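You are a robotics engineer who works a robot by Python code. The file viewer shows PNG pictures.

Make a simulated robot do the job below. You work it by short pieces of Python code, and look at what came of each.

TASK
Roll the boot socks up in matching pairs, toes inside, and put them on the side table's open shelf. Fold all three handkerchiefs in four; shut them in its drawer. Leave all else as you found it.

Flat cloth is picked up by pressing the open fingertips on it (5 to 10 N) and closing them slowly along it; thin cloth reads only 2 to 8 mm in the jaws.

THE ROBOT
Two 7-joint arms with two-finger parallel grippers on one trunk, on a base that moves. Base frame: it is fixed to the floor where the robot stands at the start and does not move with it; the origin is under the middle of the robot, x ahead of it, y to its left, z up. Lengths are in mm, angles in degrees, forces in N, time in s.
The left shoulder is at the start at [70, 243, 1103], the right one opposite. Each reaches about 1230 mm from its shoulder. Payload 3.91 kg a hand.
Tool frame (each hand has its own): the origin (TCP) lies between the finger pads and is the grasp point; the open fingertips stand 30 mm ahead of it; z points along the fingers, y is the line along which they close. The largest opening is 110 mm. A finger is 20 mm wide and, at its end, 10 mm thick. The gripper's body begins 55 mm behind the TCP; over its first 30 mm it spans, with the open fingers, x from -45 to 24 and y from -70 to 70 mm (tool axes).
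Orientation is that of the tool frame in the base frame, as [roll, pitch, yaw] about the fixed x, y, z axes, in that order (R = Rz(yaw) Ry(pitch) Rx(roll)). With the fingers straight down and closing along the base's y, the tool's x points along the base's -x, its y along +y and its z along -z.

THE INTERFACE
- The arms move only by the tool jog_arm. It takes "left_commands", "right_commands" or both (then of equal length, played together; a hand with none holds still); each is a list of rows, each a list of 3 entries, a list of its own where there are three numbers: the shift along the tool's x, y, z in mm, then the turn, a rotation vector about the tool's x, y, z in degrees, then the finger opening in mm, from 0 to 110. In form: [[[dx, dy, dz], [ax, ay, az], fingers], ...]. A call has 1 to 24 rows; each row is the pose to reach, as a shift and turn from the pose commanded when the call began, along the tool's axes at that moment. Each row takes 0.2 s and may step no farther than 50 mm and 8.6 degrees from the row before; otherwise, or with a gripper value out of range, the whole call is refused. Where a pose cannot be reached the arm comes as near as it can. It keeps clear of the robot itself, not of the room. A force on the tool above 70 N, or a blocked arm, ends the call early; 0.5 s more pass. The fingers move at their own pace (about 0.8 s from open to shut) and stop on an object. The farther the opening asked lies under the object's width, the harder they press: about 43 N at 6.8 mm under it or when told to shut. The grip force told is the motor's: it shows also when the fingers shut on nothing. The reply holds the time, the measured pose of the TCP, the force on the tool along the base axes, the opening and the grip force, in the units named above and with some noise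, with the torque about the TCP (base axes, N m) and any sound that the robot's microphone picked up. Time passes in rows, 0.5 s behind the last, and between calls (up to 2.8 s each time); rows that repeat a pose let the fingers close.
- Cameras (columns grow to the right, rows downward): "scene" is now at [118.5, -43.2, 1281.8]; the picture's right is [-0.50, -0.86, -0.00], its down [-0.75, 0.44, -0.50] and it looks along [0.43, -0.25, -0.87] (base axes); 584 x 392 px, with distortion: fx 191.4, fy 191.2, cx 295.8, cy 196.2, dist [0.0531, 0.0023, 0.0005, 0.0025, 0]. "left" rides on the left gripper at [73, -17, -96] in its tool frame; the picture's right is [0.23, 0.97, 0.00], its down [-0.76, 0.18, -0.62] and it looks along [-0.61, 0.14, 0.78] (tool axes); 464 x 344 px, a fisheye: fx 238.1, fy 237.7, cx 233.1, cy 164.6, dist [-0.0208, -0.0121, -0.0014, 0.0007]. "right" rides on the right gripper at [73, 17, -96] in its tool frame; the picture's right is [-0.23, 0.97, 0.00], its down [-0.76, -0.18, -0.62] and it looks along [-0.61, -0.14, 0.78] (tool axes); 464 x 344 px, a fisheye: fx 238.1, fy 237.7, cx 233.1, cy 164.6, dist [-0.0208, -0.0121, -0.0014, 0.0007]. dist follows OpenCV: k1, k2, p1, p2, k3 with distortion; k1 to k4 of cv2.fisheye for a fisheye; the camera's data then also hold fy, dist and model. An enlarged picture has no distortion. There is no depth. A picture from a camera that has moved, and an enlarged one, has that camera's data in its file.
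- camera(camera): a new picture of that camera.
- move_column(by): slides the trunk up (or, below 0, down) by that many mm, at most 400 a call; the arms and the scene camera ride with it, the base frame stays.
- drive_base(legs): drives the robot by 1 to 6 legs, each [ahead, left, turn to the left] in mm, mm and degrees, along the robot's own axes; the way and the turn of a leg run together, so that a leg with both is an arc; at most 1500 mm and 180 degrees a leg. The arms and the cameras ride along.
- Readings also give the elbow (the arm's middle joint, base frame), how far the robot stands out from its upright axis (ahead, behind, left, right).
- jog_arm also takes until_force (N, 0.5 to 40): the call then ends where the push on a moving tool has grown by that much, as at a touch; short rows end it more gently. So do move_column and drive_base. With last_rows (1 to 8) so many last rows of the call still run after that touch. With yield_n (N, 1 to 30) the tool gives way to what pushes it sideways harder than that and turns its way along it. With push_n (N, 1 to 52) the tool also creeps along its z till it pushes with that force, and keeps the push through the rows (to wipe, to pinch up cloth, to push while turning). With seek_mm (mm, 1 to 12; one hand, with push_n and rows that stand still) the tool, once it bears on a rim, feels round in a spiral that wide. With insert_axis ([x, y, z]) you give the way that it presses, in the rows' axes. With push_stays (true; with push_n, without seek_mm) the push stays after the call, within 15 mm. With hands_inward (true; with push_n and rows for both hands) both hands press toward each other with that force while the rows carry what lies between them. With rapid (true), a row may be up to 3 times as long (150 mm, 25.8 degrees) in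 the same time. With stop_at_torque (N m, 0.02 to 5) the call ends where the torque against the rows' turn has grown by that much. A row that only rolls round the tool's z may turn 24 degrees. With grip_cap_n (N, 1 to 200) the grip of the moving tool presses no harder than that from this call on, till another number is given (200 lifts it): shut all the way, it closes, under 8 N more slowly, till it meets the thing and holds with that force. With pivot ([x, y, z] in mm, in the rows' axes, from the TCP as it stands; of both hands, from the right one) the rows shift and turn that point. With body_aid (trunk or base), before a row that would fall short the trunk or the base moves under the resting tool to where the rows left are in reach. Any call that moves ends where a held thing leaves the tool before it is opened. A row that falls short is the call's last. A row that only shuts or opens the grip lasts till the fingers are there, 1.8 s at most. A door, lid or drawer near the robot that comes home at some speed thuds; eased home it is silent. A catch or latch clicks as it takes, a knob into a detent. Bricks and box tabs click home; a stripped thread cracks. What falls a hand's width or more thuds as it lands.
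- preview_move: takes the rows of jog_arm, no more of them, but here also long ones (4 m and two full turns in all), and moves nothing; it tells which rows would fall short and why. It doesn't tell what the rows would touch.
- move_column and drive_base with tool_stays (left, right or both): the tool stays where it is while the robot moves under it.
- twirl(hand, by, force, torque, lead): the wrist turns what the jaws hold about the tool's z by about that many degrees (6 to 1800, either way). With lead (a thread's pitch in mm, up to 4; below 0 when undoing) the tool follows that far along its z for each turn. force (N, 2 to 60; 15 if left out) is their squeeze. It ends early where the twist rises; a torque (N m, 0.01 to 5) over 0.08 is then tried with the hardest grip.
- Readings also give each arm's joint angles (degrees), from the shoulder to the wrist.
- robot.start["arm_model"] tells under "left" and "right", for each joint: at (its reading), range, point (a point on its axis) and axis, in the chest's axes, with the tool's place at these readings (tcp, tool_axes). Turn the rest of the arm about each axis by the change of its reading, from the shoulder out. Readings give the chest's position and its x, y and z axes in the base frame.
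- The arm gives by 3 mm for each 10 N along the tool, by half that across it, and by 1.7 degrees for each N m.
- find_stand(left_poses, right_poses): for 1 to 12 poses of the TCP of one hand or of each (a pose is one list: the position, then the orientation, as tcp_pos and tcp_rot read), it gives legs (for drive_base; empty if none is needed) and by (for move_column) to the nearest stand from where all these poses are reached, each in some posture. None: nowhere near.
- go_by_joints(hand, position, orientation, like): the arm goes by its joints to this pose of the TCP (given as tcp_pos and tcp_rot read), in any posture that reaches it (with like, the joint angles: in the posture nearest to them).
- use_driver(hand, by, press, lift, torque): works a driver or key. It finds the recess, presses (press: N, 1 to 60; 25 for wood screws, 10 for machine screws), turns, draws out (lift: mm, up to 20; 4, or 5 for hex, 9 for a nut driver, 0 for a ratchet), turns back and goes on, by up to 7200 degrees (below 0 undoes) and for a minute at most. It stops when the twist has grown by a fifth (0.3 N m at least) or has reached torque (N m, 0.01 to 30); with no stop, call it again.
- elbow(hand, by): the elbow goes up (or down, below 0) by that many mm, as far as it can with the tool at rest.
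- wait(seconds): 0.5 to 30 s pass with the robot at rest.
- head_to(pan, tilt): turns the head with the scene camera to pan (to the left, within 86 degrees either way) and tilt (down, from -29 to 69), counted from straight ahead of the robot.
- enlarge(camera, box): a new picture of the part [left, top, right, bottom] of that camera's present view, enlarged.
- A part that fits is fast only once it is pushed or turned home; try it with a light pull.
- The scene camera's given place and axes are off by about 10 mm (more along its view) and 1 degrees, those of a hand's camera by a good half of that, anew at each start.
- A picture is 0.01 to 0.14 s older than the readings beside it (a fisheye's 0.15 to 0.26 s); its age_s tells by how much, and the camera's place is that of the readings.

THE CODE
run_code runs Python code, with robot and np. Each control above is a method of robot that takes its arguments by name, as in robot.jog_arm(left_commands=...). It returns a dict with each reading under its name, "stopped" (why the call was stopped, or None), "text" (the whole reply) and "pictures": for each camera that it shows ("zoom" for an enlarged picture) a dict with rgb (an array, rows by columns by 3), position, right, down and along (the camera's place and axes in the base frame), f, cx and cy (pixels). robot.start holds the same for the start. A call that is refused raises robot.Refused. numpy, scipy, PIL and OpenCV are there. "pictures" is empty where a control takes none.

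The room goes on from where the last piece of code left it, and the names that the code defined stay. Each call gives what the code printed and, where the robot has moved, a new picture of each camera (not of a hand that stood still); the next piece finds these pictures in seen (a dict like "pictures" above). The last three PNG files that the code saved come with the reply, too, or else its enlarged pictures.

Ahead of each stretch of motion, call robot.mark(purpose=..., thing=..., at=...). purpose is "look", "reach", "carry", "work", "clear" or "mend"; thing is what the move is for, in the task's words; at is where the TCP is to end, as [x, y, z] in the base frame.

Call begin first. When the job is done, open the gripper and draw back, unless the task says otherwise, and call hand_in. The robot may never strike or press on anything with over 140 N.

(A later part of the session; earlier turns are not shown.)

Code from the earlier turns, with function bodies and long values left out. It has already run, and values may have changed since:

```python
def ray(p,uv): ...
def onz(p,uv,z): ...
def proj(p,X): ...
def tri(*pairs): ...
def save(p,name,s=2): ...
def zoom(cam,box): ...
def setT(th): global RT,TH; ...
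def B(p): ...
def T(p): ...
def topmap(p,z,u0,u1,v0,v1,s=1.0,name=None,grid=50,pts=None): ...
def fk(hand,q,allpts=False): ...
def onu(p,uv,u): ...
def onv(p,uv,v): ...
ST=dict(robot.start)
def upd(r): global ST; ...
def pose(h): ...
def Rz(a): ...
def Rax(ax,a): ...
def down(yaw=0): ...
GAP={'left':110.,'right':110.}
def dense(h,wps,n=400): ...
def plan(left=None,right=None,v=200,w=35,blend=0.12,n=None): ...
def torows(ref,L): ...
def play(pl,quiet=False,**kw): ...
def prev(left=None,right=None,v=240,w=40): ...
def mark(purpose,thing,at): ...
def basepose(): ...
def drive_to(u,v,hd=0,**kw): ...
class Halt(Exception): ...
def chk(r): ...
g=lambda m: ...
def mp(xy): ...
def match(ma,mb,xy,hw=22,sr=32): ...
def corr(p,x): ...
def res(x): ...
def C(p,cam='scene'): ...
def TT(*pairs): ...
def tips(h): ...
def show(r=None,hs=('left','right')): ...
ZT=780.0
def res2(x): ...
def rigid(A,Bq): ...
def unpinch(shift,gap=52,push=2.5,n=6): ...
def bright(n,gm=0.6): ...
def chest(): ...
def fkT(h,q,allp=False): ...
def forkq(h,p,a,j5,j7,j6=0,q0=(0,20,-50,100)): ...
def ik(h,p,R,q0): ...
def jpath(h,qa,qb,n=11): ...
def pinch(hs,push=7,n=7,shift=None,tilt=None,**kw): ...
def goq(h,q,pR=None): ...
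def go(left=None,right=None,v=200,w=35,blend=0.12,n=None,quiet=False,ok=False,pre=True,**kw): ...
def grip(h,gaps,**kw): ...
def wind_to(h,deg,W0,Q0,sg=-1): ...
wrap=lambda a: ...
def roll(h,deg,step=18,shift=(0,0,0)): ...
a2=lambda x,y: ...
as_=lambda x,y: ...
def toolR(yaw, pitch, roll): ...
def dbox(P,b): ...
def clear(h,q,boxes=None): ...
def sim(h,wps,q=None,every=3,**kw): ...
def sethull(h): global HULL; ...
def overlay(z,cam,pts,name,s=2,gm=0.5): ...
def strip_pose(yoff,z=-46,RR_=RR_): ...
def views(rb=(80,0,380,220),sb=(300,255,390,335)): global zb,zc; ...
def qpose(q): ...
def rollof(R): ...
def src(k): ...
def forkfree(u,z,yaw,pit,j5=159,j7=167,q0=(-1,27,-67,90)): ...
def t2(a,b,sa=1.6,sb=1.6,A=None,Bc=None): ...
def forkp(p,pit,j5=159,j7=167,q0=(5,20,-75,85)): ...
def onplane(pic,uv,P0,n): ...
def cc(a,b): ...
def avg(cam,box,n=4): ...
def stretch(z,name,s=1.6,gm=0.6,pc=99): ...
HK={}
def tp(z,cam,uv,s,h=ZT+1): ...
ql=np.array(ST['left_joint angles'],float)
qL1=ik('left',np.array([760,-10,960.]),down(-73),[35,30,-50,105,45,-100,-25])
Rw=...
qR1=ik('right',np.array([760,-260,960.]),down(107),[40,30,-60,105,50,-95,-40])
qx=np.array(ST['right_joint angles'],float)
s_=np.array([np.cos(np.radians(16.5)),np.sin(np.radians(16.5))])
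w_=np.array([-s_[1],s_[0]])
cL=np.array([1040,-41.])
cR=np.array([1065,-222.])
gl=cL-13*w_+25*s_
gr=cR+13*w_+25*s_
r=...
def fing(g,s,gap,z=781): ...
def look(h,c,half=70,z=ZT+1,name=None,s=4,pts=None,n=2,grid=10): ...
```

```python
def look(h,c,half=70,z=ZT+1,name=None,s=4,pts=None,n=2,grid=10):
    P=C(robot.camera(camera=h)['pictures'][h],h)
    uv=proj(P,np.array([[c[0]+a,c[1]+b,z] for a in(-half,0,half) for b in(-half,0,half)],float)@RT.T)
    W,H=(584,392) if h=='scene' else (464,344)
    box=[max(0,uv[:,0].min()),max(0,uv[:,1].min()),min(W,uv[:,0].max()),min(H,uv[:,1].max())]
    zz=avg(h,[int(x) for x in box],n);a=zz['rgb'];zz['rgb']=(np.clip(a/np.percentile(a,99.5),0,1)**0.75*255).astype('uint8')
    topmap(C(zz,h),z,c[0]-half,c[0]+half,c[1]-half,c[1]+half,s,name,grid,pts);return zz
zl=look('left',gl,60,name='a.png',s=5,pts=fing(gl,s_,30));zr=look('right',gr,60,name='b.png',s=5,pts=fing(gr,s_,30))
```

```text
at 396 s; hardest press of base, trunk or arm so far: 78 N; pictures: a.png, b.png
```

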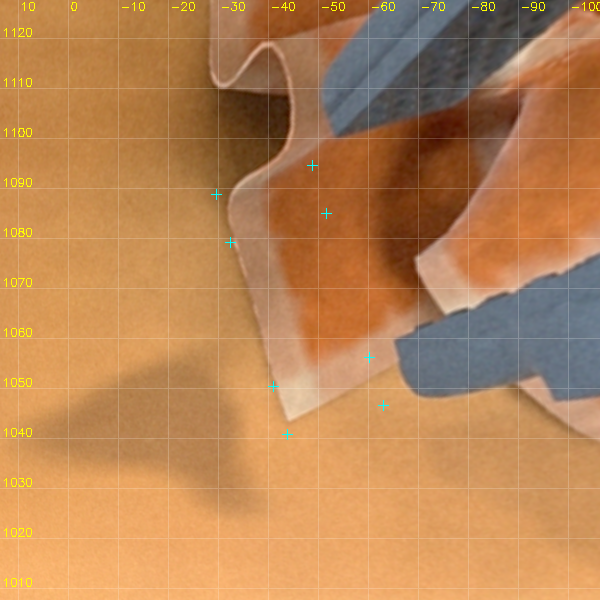

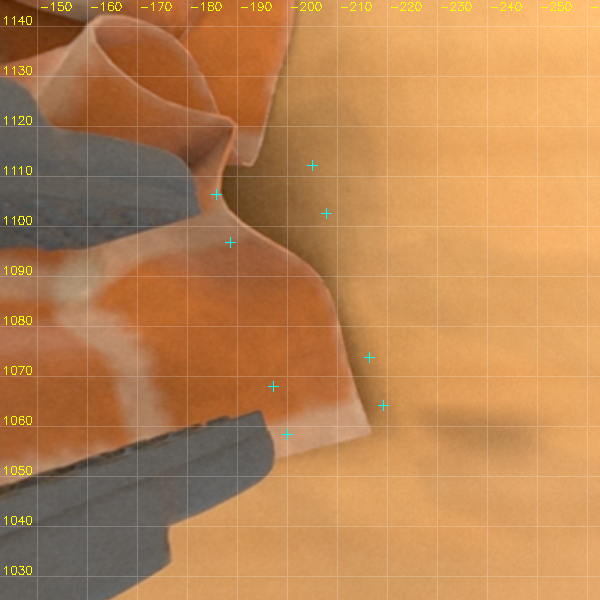

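```python
def tri_maps(*obs):
    # obs: (camera position T, point on table plane T)
    A=np.zeros((3,3));b=np.zeros(3)
    for o,x in obs:
        d=np.array(x,float)-o;d/=np.linalg.norm(d);M=np.eye(3)-np.outer(d,d);A+=M;b+=M@o
    X=np.linalg.solve(A,b);return X.round(1),[round(float(np.linalg.norm(np.cross((np.array(x,float)-o)/np.linalg.norm(np.array(x,float)-o),X-o))),1) for o,x in obs]
oL=T(C(zl,'left')['position']);oR=T(C(zr,'right')['position']);oS=T(C(HK['orange'])['position'])
print('flap',tri_maps((oL,(1076,-69.5,781)),(oS,tp(HK['orange'],'scene',(264,492),1.7))))
print('cornerR',tri_maps((oR,(1058.5,-216.5,781)),(oS,tp(HK['orange'],'scene',(851,525),1.7))))
print('cornerL',tri_maps((oL,(1043.6,-44,781)),(oS,tp(HK['orange'],'scene',(185,591),1.7))))
zs=avg('scene',[272,165,318,200],2);stretch(zs,'c.png',1.7,0.7)
```

```text
flap (array([1072.1,  -63.2,  788.8]), [2.2, 2.2])
cornerR (array([1059.3, -220. ,  787.2]), [1.2, 1.2])
cornerL (array([1042.8,  -42.7,  779.6]), [1.9, 1.9])
at 396 s; hardest press of base, trunk or arm so far: 78 N; pictures: c.png
```

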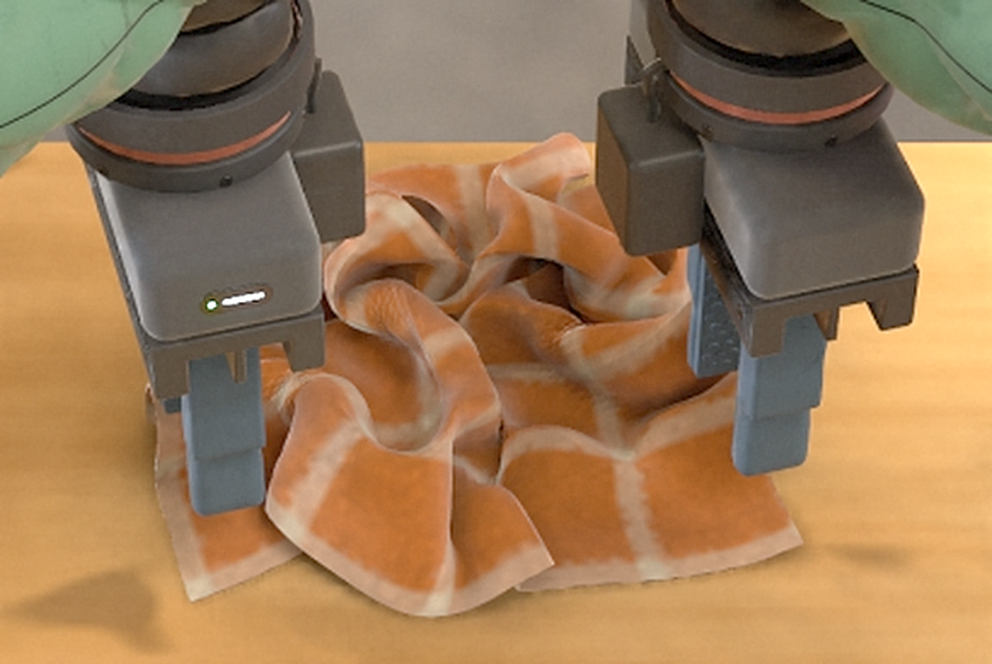

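```python
gl=np.array([1043,-43.3])-9.5*w_+22*s_;gr=np.array([1059,-220.])+10*w_+21*s_
r=go([(np.r_[gl,822],None,26)],[(np.r_[gr,822],None,26)],v=60,quiet=True)
r=go([(np.r_[gl,805],)],[(np.r_[gr,805],)],v=20,until_force=2.5,ok=True)
r=pinch(('left','right'),push=7,n=5)
zl=avg('left',[160,60,320,200],2);stretch(zl,'a.png',1.3);zr=avg('right',[160,60,320,200],2);stretch(zr,'b.png',1.3)
```

```text
STOPPED: stopped in row 6 (right hand): the force on the tool changed by as much as was asked; the commanded pose now lies on the row's line, as far along as the tool got
left t 399.0 p [1067.   -46.   811.6] z [-0.0, 0.0, -1.0] y [0.96, 0.28, -0.0] F [-0.   0.3  0.9] gap 35.8 gf 0.0 q [45, 19, -57, 72, 46, -88, -33] elb [ 658.  255. 1053.]
right t 399.0 p [1076.3 -203.6  811.4] z [0.0, 0.0, -1.0] y [-0.96, -0.29, -0.0] F [-0.1 -0.6  1.7] gap 23.9 gf 0.0 q [49, 19, -63, 69, 50, -85, -64] elb [ 682. -521. 1072.]
left t 400.9 p [1067.8  -46.3  811.3] z [-0.0, -0.0, -1.0] y [0.96, 0.28, -0.0] F [-1.9  0.7  8.9] gap 0.0 gf 33.0 q [46, 19, -57, 71, 46, -88, -34] elb [ 659.  254. 1053.]
right t 400.9 p [1077.1 -204.4  811.3] z [-0.0, 0.0, -1.0] y [-0.96, -0.29, 0.0] F [-0.7 -0.5  4.8] gap 0.0 gf 32.9 q [49, 18, -63, 69, 50, -85, -64] elb [ 683. -518. 1073.]
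at 401 s; hardest press of base, trunk or arm so far: 78 N; pictures: scene, right, left, a.png, b.png
```

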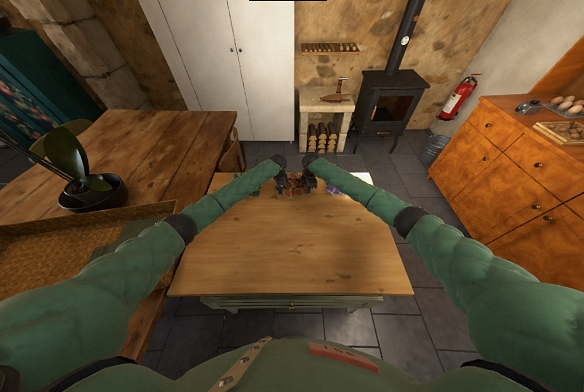

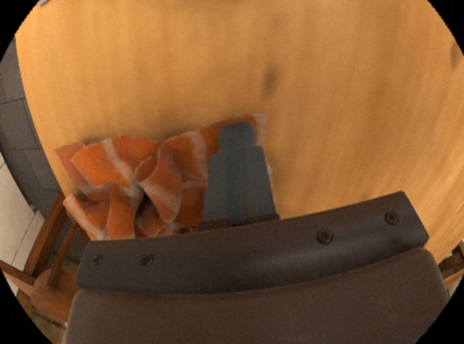

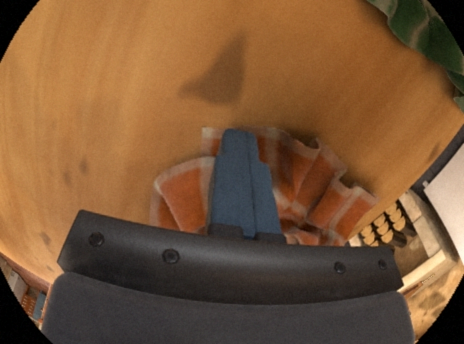

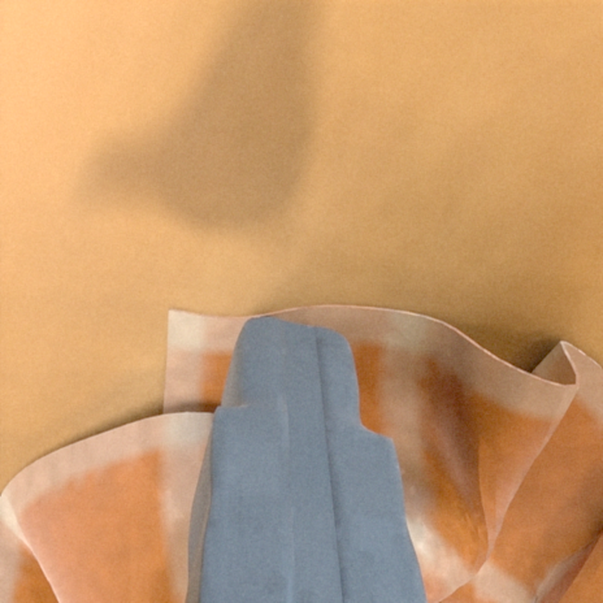

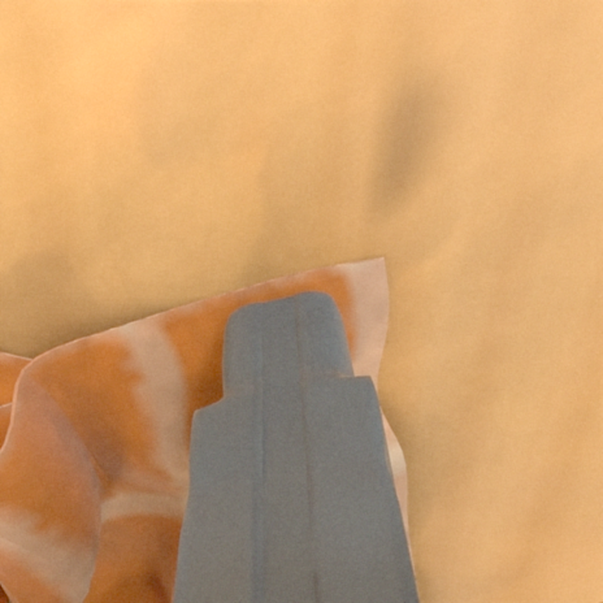

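```python
def drag(moves,push=5,n=8,gap=None):
    a={}
    for h,(d,dyaw) in moves.items():
        p,R=pose(h);w=np.ones(n);w[0]=w[-1]=.5;c=np.cumsum(w)/w.sum()
        L=[(p+np.r_[np.array(d,float)*x,0],Rz(dyaw*x)@R,GAP[h] if gap is None else gap) for x in c]
        rows=torows((p,R),L)
        for q in rows: q[0][2]=0
        a[h+'_commands']=rows
    r=upd(robot.jog_arm(push_n=push,**a));show(r,tuple(moves));chk(r);return r
mark('mend','orange handkerchief',np.r_[gl+[-65,35],811])
r=drag({'left':((-70,35),-14),'right':((-78,-28),-14)},push=5,n=9)
zs=avg('scene',[262,165,328,215],2);stretch(zs,'c.png',1.7,0.7)
zl=look('left',pose('left')[0][:2]+[25,0],70,name='a.png',s=4);zr=look('right',pose('right')[0][:2]+[25,0],70,name='b.png',s=4)
```

```text
left t 403.2 p [997.3 -10.4 811.4] z [0.0, -0.01, -1.0] y [1.0, 0.04, 0.0] F [ 1.  -0.3  5.2] gap 0.0 gf 33.0 q [42, 27, -59, 84, 48, -88, -42] elb [ 617.  324. 1046.]
right t 403.2 p [ 999.2 -232.5  811.3] z [-0.0, -0.0, -1.0] y [-1.0, -0.04, 0.0] F [ 0.9 -0.5  7.5] gap 0.0 gf 33.5 q [42, 25, -60, 83, 47, -88, -46] elb [ 630. -578. 1043.]
at 403 s; hardest press of base, trunk or arm so far: 78 N; pictures: scene, right, left, c.png, a.png, b.png
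```

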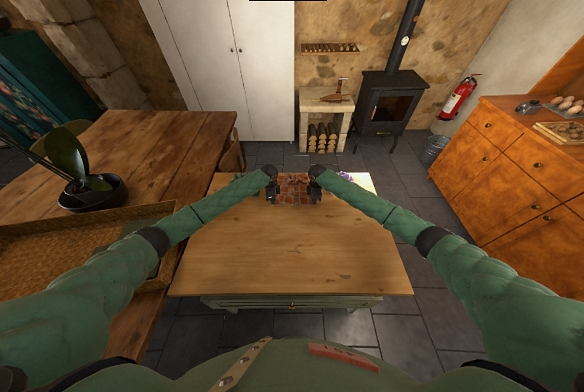

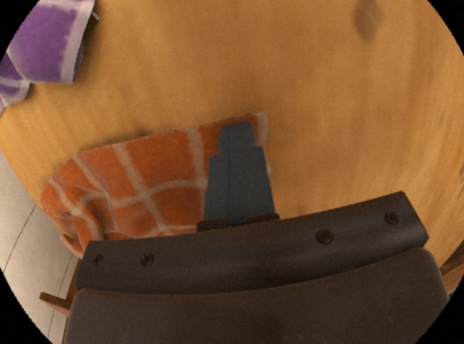

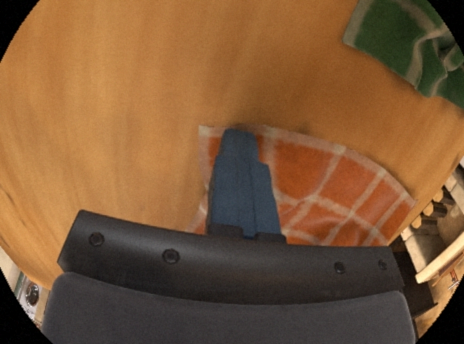

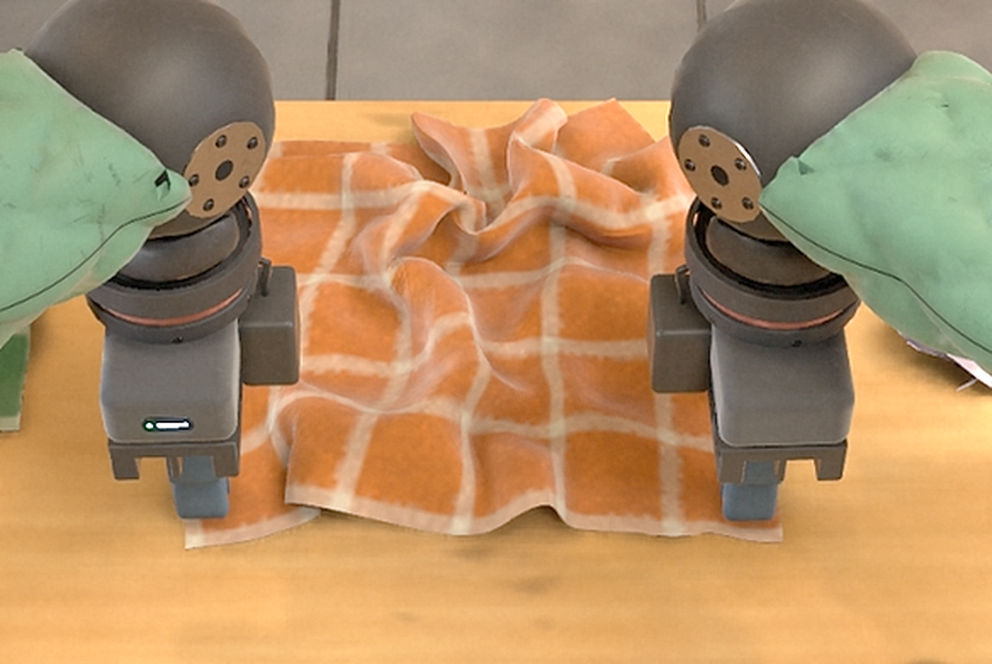

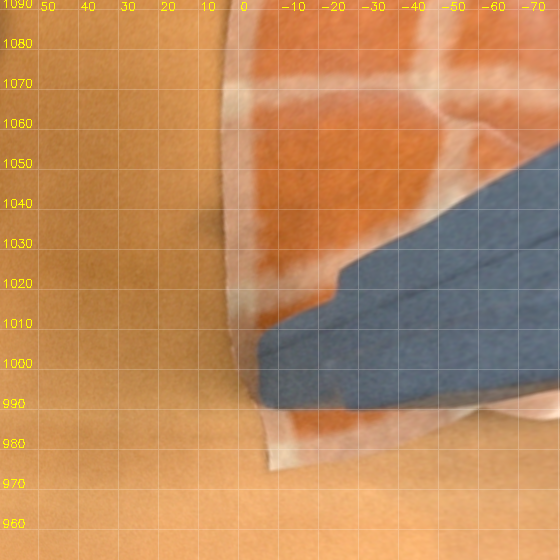

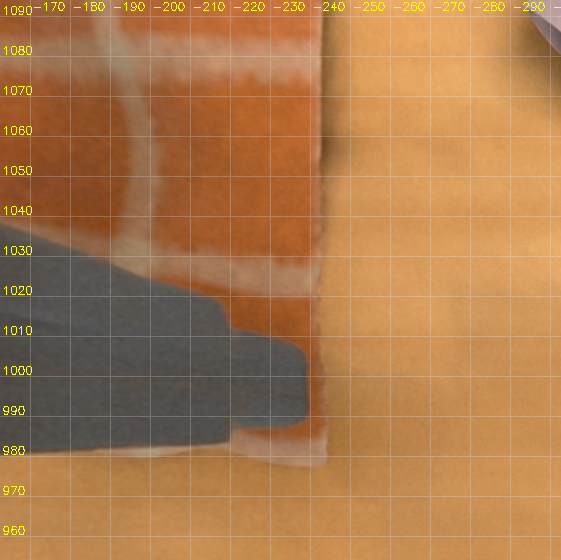

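```python
pl_,Rl=pose('left');pr_,Rr=pose('right')
gl=np.array([1011,-13.]);gr=np.array([1014,-230.])
mark('reach','orange handkerchief',np.r_[gl,811])
Ll=[(pl_+[0,0,7],Rl,0),(pl_+[2,0,10],Rl,30),(np.r_[gl-[5,0],822],Rl,60),(np.r_[gl,821],Rl,60),(np.r_[gl,819],Rl,60),(np.r_[gl,817],Rl,60)]
Lr=[(pr_+[0,0,7],Rr,0),(pr_+[2,0,10],Rr,30),(np.r_[gr-[5,0],822],Rr,60),(np.r_[gr,821],Rr,60),(np.r_[gr,819],Rr,60),(np.r_[gr,817],Rr,60)]
chk(play({'left':Ll,'right':Lr},quiet=True))
r=go([(np.r_[gl,806],)],[(np.r_[gr,806],)],v=20,until_force=2.5,ok=True)
r=pinch(('left','right'),push=7,n=10)
zl=avg('left',[160,60,320,200],2);stretch(zl,'a.png',1.3);zr=avg('right',[160,60,320,200],2);stretch(zr,'b.png',1.3)
zs=avg('scene',[262,165,328,215],2);stretch(zs,'c.png',1.5,0.7)
```

```text
STOPPED: stopped in row 4 (left hand): the force on the tool changed by as much as was asked; the commanded pose now lies on the row's line, as far along as the tool got
left t 406.0 p [1011.2  -13.3  811.7] z [-0.0, 0.0, -1.0] y [1.0, 0.04, 0.0] F [-0.2  0.3  0.3] gap 60.1 gf 0.0 q [42, 26, -59, 82, 48, -88, -43] elb [ 625.  315. 1048.]
right t 406.0 p [1014.3 -229.5  811.6] z [-0.0, -0.0, -1.0] y [-1.0, -0.04, 0.0] F [ 0.2 -0.7  0.8] gap 59.6 gf 0.1 q [43, 24, -60, 81, 47, -88, -47] elb [ 638. -569. 1046.]
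left t 410.7 p [1011.1  -13.4  811.4] z [0.0, 0.0, -1.0] y [1.0, 0.04, 0.0] F [-0.5  1.3  7.7] gap 2.1 gf 39.0 q [42, 26, -59, 82, 48, -88, -44] elb [ 626.  314. 1048.]
right t 410.7 p [1014.  -229.2  811.3] z [0.0, 0.0, -1.0] y [-1.0, -0.05, -0.0] F [-0.7  0.5  8.3] gap 2.0 gf 43.6 q [43, 24, -60, 80, 47, -88, -47] elb [ 637. -568. 1046.]
at 411 s; hardest press of base, trunk or arm so far: 78 N; pictures: scene, right, left, a.png, b.png, c.png
```

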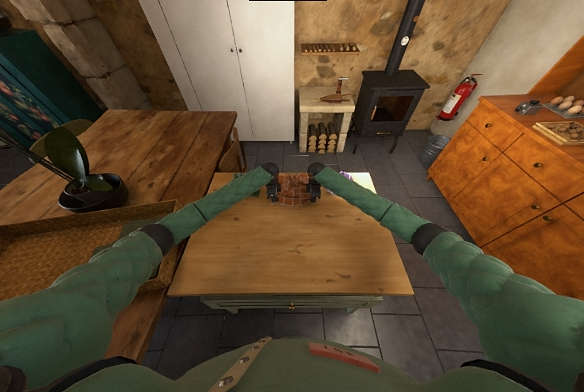

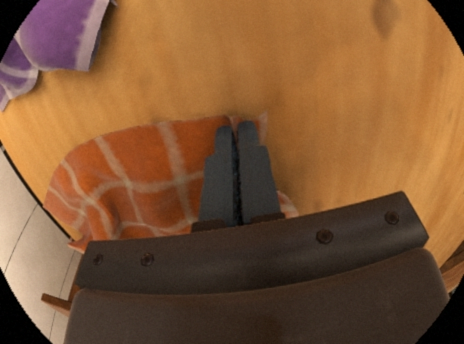

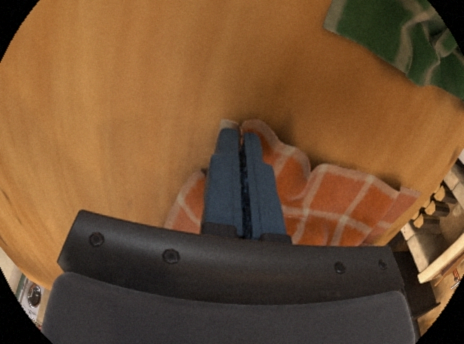

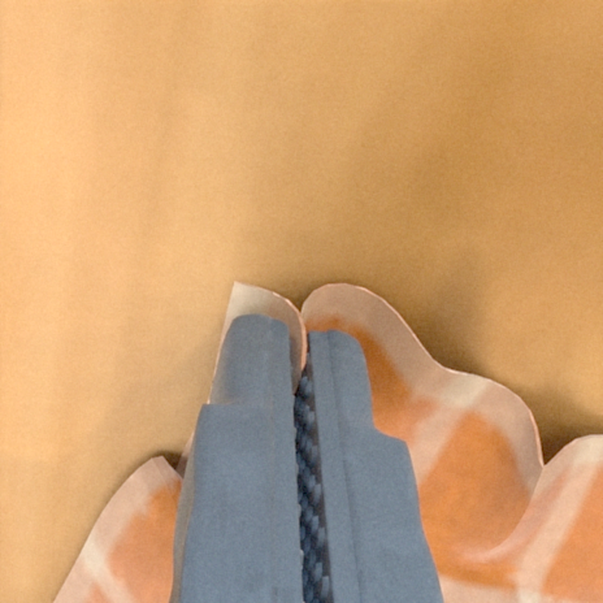

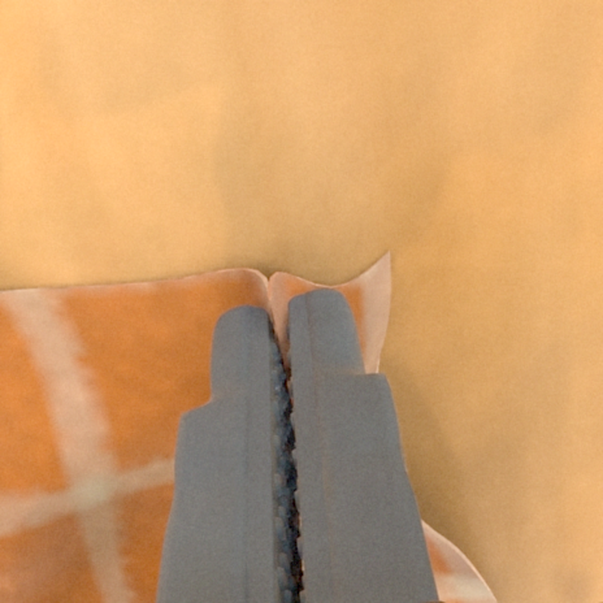

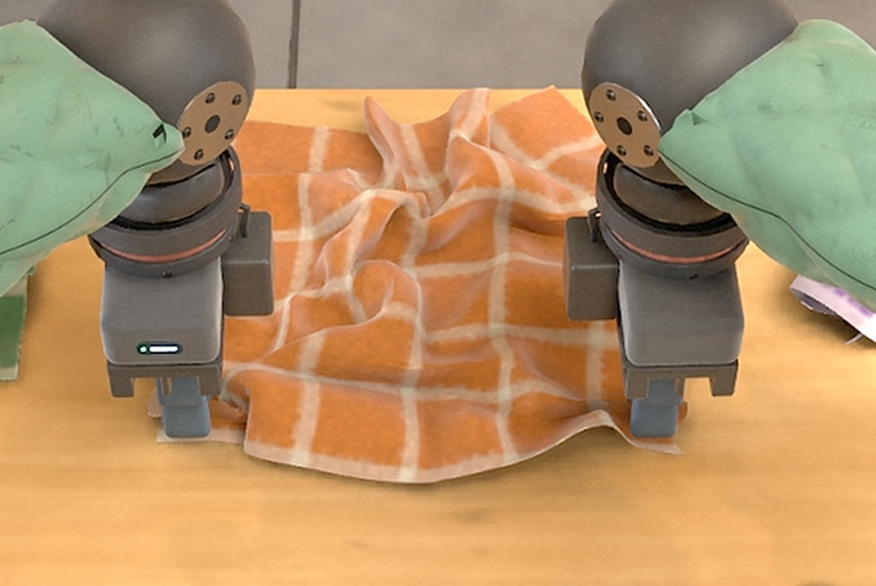

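```python
def two(c,sp,yaw=0,tl=0):
    c=np.array(c,float);d=Rz(yaw)@[0,sp/2,0];return (c+d,down(yaw-90)),(c-d,down(yaw+90))
def go2(ws,**kw):
    L=[];R=[]
    for w in ws:
        a,b=two(*w);L.append(a);R.append(b)
    return go(L,R,**kw)
mark('carry','orange handkerchief',[720,180,1085])
r=go2([((1008,-121,850),226,2),((950,-100,990),258,0),((830,-20,1085),268,0),((720,45,1090),268,0)],v=190)
zs=avg('scene',[200,170,320,280],2);stretch(zs,'c.png',1.7,0.7)
zl=avg('left',[100,0,380,240],2);stretch(zl,'a.png',1.3,pc=97);zr=avg('right',[100,0,380,240],2);stretch(zr,'b.png',1.3,pc=97)
```

```text
left t 414.4 p [ 717.5  176.  1086.8] z [0.0, -0.01, -1.0] y [1.0, 0.01, 0.0] F [ 0.  -8.1 -0.2] gap 2.1 gf 39.1 q [40, 68, -51, 137, 72, -95, -28] elb [ 439.  595. 1241.]
right t 414.4 p [ 720.   -86.3 1087. ] z [0.0, 0.01, -1.0] y [-1.0, -0.0, -0.0] F [0.3 7.7 1. ] gap 2.0 gf 43.5 q [66, 26, -82, 127, 70, -100, 7] elb [ 737. -586. 1205.]
at 415 s; hardest press of base, trunk or arm so far: 78 N; pictures: scene, right, left, c.png, a.png, b.png
```

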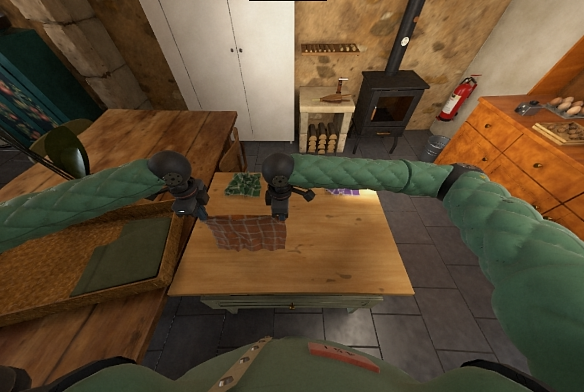

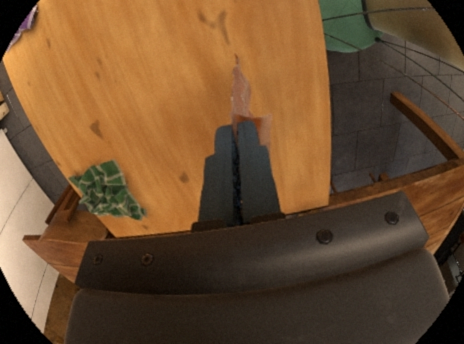

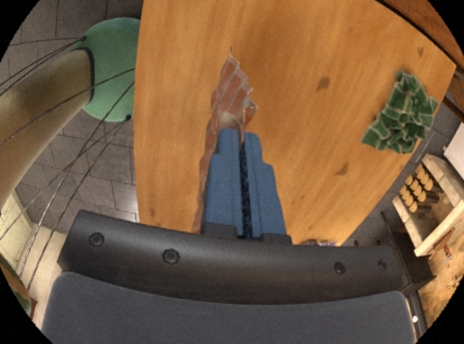

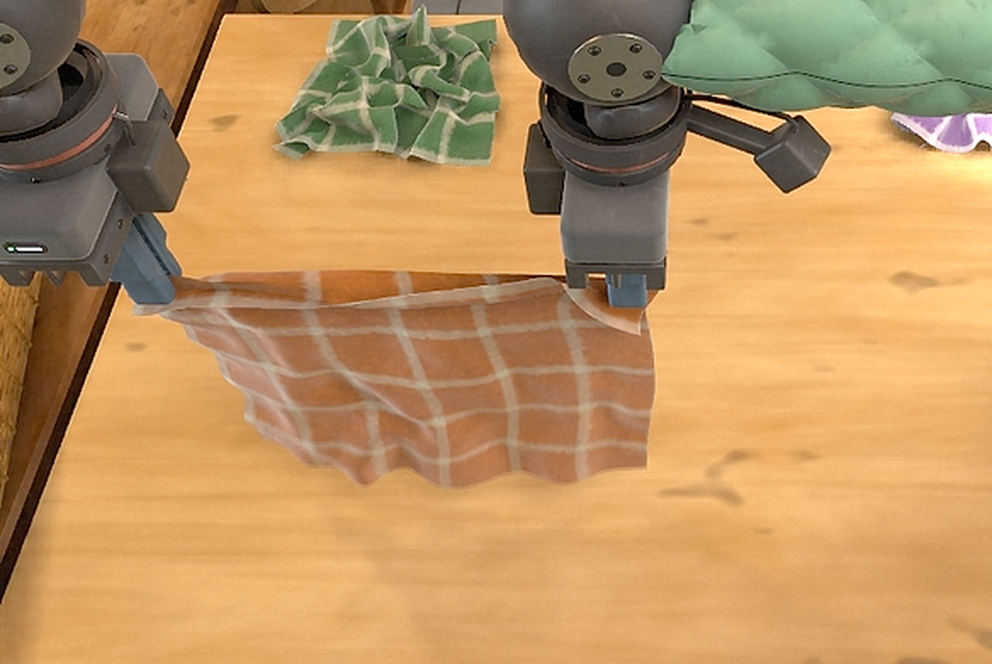

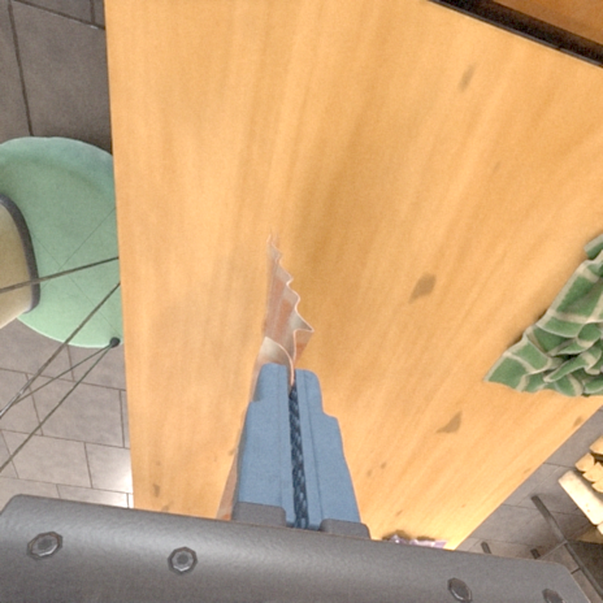

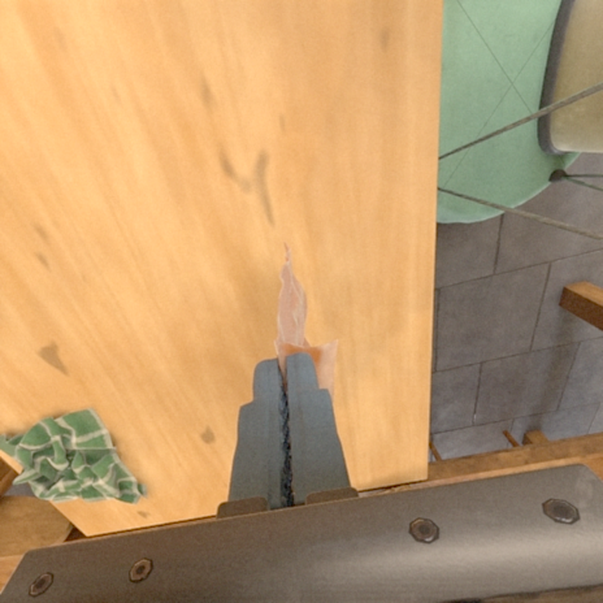

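```python
def tr2(za,ca,ua,sa,zb_,cb,ub,sb):
    X,e=TT((C(za,ca),(np.array(ua,float)+.5)/sa-.5),(C(zb_,cb),(np.array(ub,float)+.5)/sb-.5));return X.round(1),np.round(e,1)
print('BR',tr2(zs,'scene',(647,466),1.7,zr,'right',(286,243),1.3))
for uv in((246,420),(310,465)): print('BL',tr2(zs,'scene',uv,1.7,zl,'left',(271,235),1.3))
print('top right corner',tr2(zs,'scene',(641,334),1.7,zr,'right',(338,339),1.3))
Sb=C(zs)
for uv in((246,420),(310,465),(365,485),(445,488),(515,470),(580,480),(647,466),(654,370),(654,410)):
    print(uv,onplane(Sb,np.array(uv)/1.7,np.array([720,0,0.]),np.array([1.,0,0])).round())
z2=avg('scene',[203,205,295,260],2);stretch(z2,'c.png',1.7,0.7)
z3=avg('left',[200,40,270,140],2);stretch(z3,'a.png',1.3,pc=97)
```

```text
BR (array([712.2, -89.3, 849.1]), array([0.7, 0.7]))
BL (array([714.5, 186.3, 885.3]), array([12.3, 12.3]))
BL (array([718.6, 167.9, 802.4]), array([15.4, 15.4]))
top right corner (array([ 693.8,  -93.8, 1053.9]), array([0.8, 0.8]))
(246, 420) [720. 175. 895.]
(310, 465) [720. 150. 827.]
(365, 485) [720. 118. 794.]
(445, 488) [720.  60. 790.]
(515, 470) [720.   5. 822.]
(580, 480) [720. -40. 807.]
(647, 466) [720. -89. 831.]
(654, 370) [720. -98. 967.]
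(654, 410) [720. -97. 915.]
at 417 s; hardest press of base, trunk or arm so far: 78 N; pictures: c.png, a.png
```

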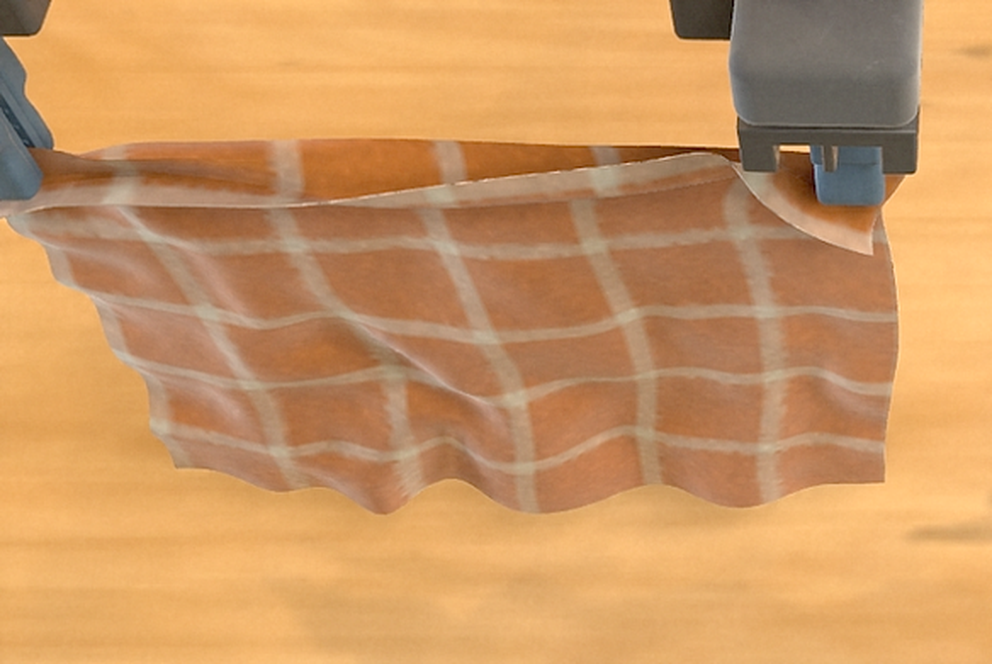

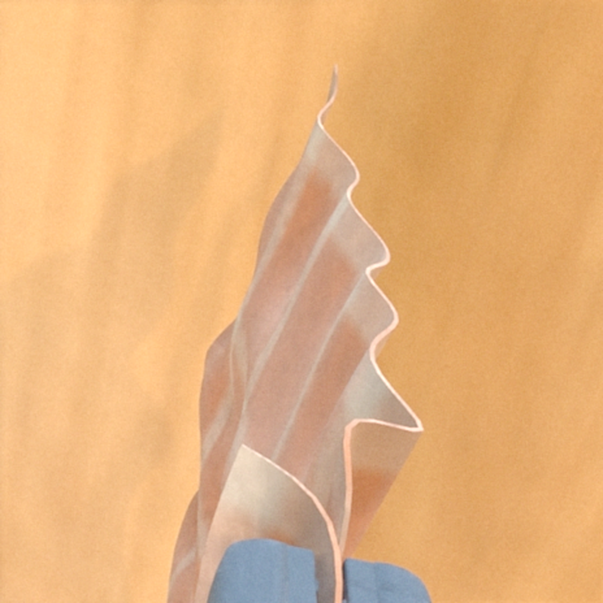

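```python
print('BL',tr2(z2,'scene',(175,467),1.7,z3,'left',(335,65),1.3))
mark('work','orange handkerchief',[712,172,1032])
r=go2([((716,45,1070),254,0),((712,45,1032),254,0)],v=100)
z2=avg('scene',[205,210,297,265],2);stretch(z2,'c.png',1.7,0.7)
z3=avg('left',[200,40,270,140],2);stretch(z3,'a.png',1.3,pc=97)
z4=avg('right',[205,40,275,140],2);stretch(z4,'b.png',1.3,pc=97)
```

```text
BL (array([723.6, 191.1, 835.7]), array([0.6, 0.6]))
left t 418.8 p [ 712.   174.1 1032.4] z [-0.0, 0.01, -1.0] y [1.0, -0.01, -0.0] F [-0.1 -3.  -0.4] gap 2.1 gf 39.4 q [36, 67, -54, 135, 65, -93, -29] elb [ 432.  591. 1222.]
right t 418.8 p [ 711.2  -83.3 1033.1] z [-0.0, -0.01, -1.0] y [-1.0, 0.0, 0.0] F [0.4 2.7 0.7] gap 2.0 gf 42.9 q [63, 26, -85, 125, 65, -98, 7] elb [ 726. -583. 1178.]
at 420 s; hardest press of base, trunk or arm so far: 78 N; pictures: scene, right, left, c.png, a.png, b.png
```

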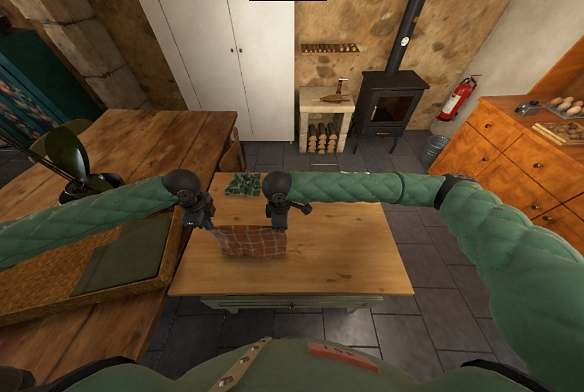

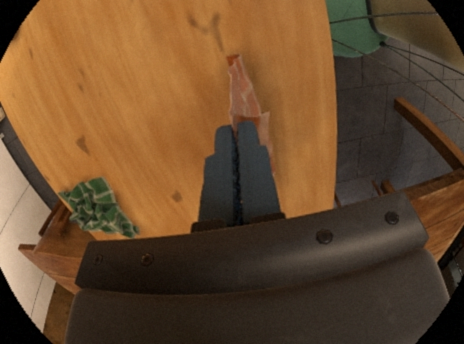

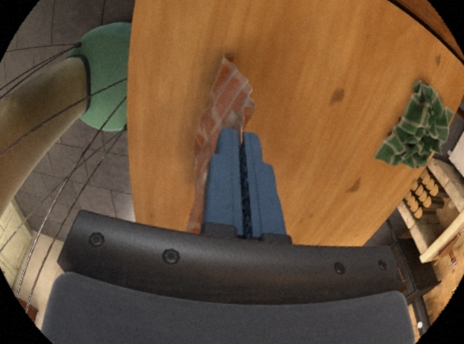

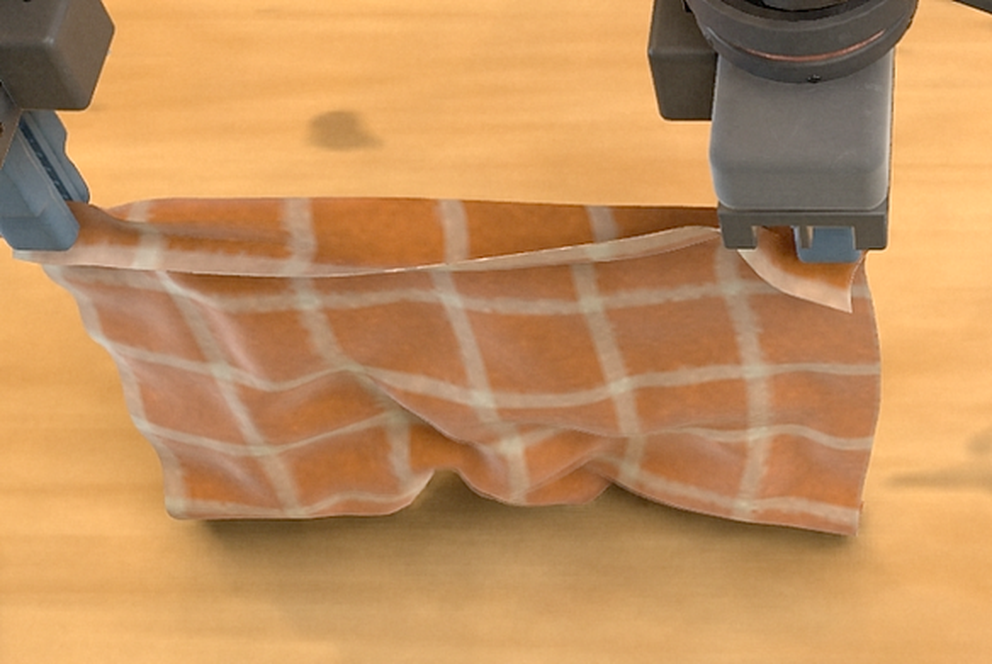

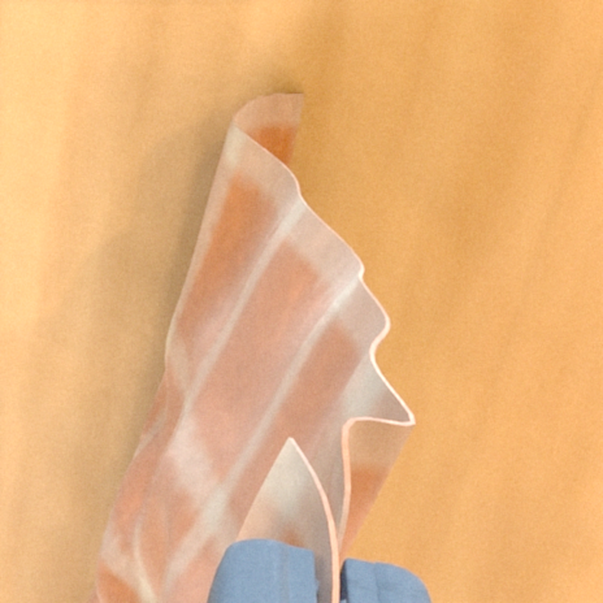

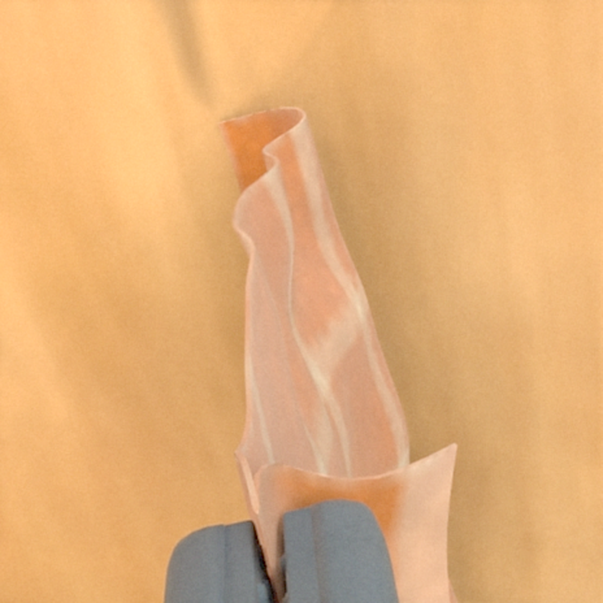

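```python
def onT(z,cam,uv,s,h=ZT+1): return tp(z,cam,uv,s,h).round(1)
print('hem corners on table',onT(z3,'left',(303,95),1.3),onT(z4,'right',(221,123),1.3))
print('curl',tr2(z2,'scene',(167,514),1.7,z3,'left',(231,123),1.3),tr2(z2,'scene',(857,530),1.7,z4,'right',(303,112),1.3))
print('stripes right edge',tr2(z2,'scene',(872,441),1.7,z4,'right',(265,152),1.3),tr2(z2,'scene',(879,370),1.7,z4,'right',(236,222),1.3))
print('stripes left edge',tr2(z2,'scene',(140,430),1.7,z3,'left',(300,198),1.3),tr2(z2,'scene',(104,343),1.7,z3,'left',(363,273),1.3))
```

```text
hem corners on table [711.9 184.3 781. ] [720.8 -86.5 781. ]
curl (array([693.1, 182.8, 814.4]), array([2.8, 2.8])) (array([699.5, -85.3, 785.1]), array([0.5, 0.5]))
stripes right edge (array([708. , -93.2, 850.2]), array([0.4, 0.4])) (array([712.6, -96.2, 902.1]), array([1.6, 1.6]))
stripes left edge (array([708.1, 182.7, 860.7]), array([4.1, 4.1])) (array([718.9, 185. , 909.1]), array([3.3, 3.3]))
at 420 s; hardest press of base, trunk or arm so far: 78 N; pictures: none, as the robot has not moved
```

```python
mark('work','orange handkerchief',[930,172,868])
r=go2([((700,45,1072),252,0),((682,45,1078),252,0)],v=110,quiet=True)
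r=go2([((700,45,1066),252,0),((752,45,1022),252,0),((845,45,940),252,0),((935,45,870),252,0)],v=130)
z2=look('scene',(830,45),200,name='c.png',s=2.2,grid=50)
zs=avg('scene',[215,180,305,265],2);stretch(zs,'b.png',1.7,0.7)
```

```text
left t 425.5 p [935.3 170.4 870.3] z [0.0, 0.0, -1.0] y [1.0, 0.0, 0.0] F [-0.1 -0.1 -0.3] gap 2.1 gf 39.7 q [41, 48, -60, 99, 58, -85, -46] elb [ 542.  484. 1125.]
right t 425.5 p [935.  -81.7 870.6] z [0.01, 0.0, -1.0] y [-1.0, 0.0, -0.01] F [ 0.3 -0.2  0.5] gap 2.0 gf 43.1 q [60, 21, -87, 90, 62, -82, -19] elb [ 729. -538. 1152.]
at 426 s; hardest press of base, trunk or arm so far: 78 N; pictures: scene, right, left, c.png, b.png
```

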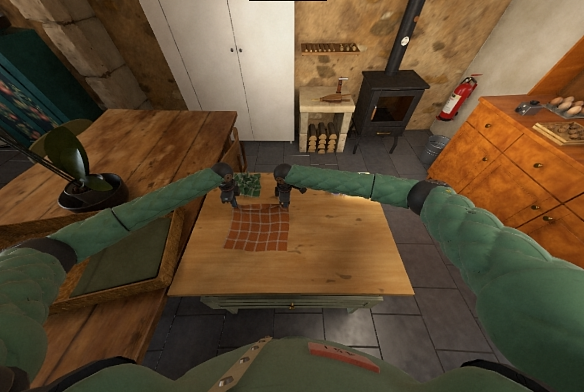

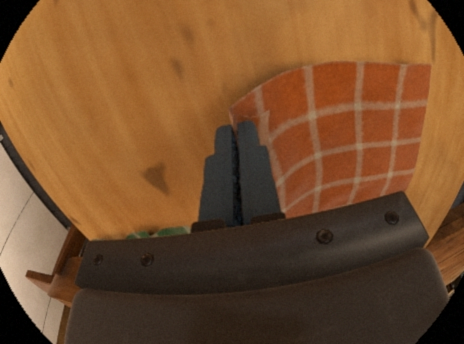

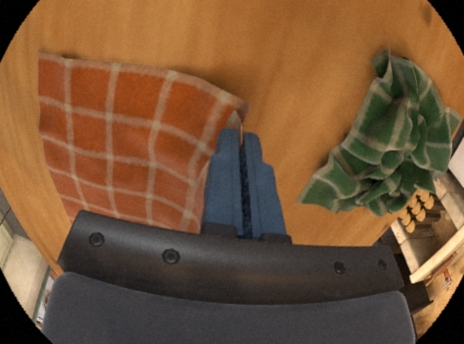

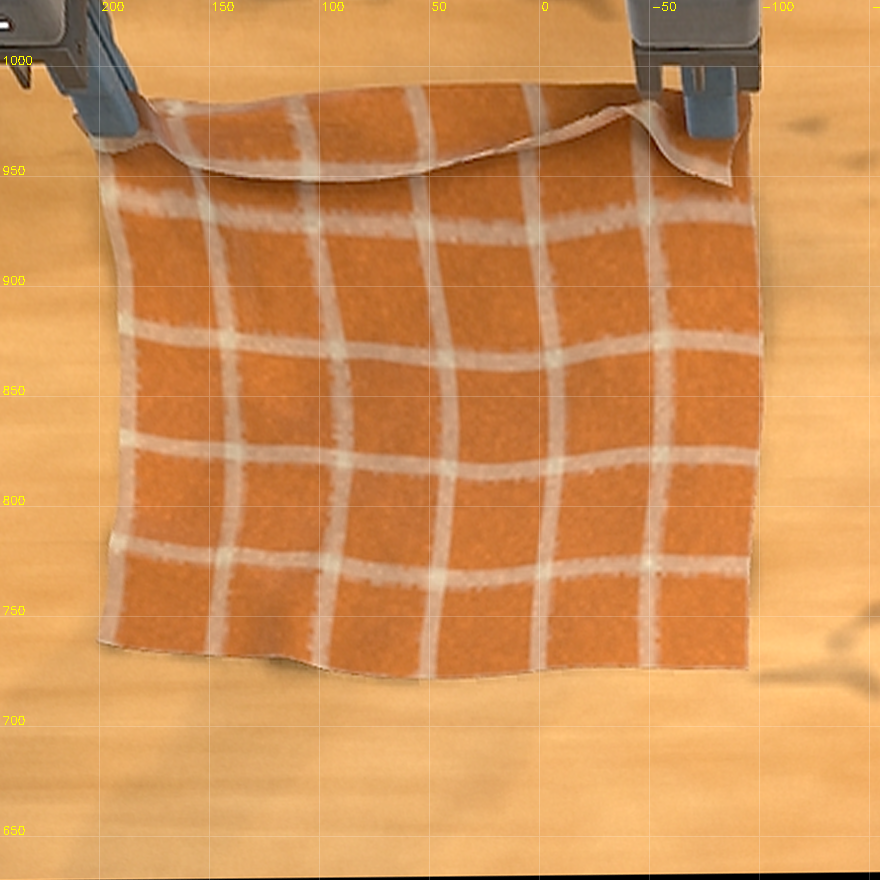

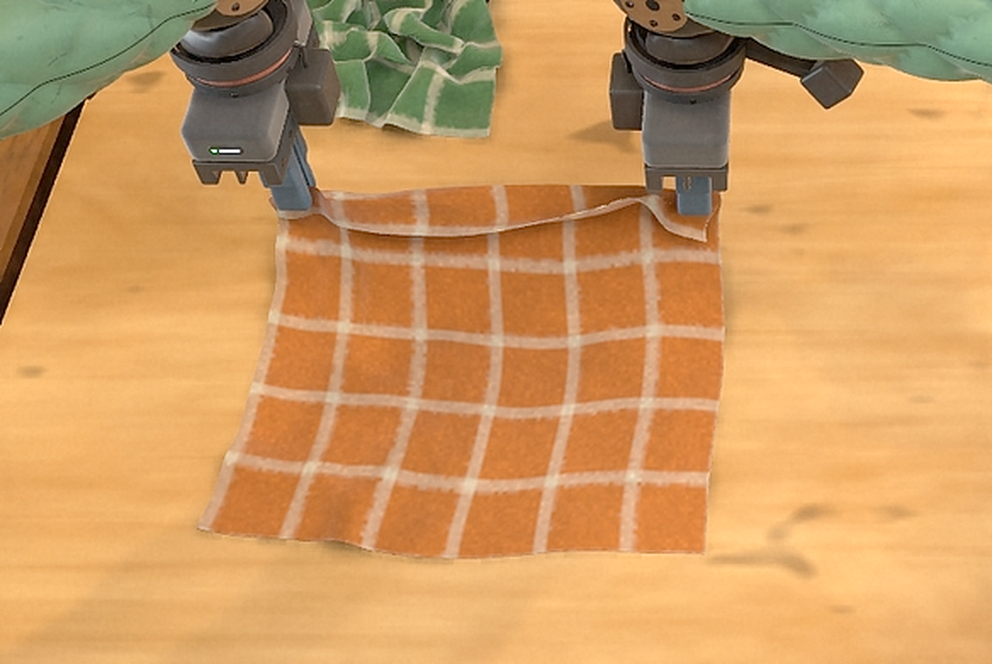

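```python
mark('work','orange handkerchief',[785,176,815])
r=go2([((892,46,893),252,-1),((832,48,882),253,-2),((780,50,848),254,-2.4)],v=110)
zs=avg('scene',[215,205,305,265],2);stretch(zs,'c.png',1.7,0.7)
zl=avg('left',[140,30,340,200],2);stretch(zl,'a.png',1.3);zr=avg('right',[140,30,340,200],2);stretch(zr,'b.png',1.3)
```

```text
left t 428.1 p [786. 178. 848.] z [-0.0, -0.01, -1.0] y [1.0, -0.05, -0.0] F [-0.2 -1.8 -0.1] gap 2.1 gf 39.1 q [31, 57, -61, 115, 54, -81, -41] elb [ 452.  544. 1140.]
right t 428.1 p [774.4 -76.8 848.6] z [-0.0, -0.0, -1.0] y [-1.0, 0.04, 0.0] F [0.4 1.1 0.9] gap 2.0 gf 42.8 q [55, 25, -91, 107, 54, -85, -3] elb [ 691. -569. 1110.]
at 428 s; hardest press of base, trunk or arm so far: 78 N; pictures: scene, right, left, c.png, a.png, b.png
```

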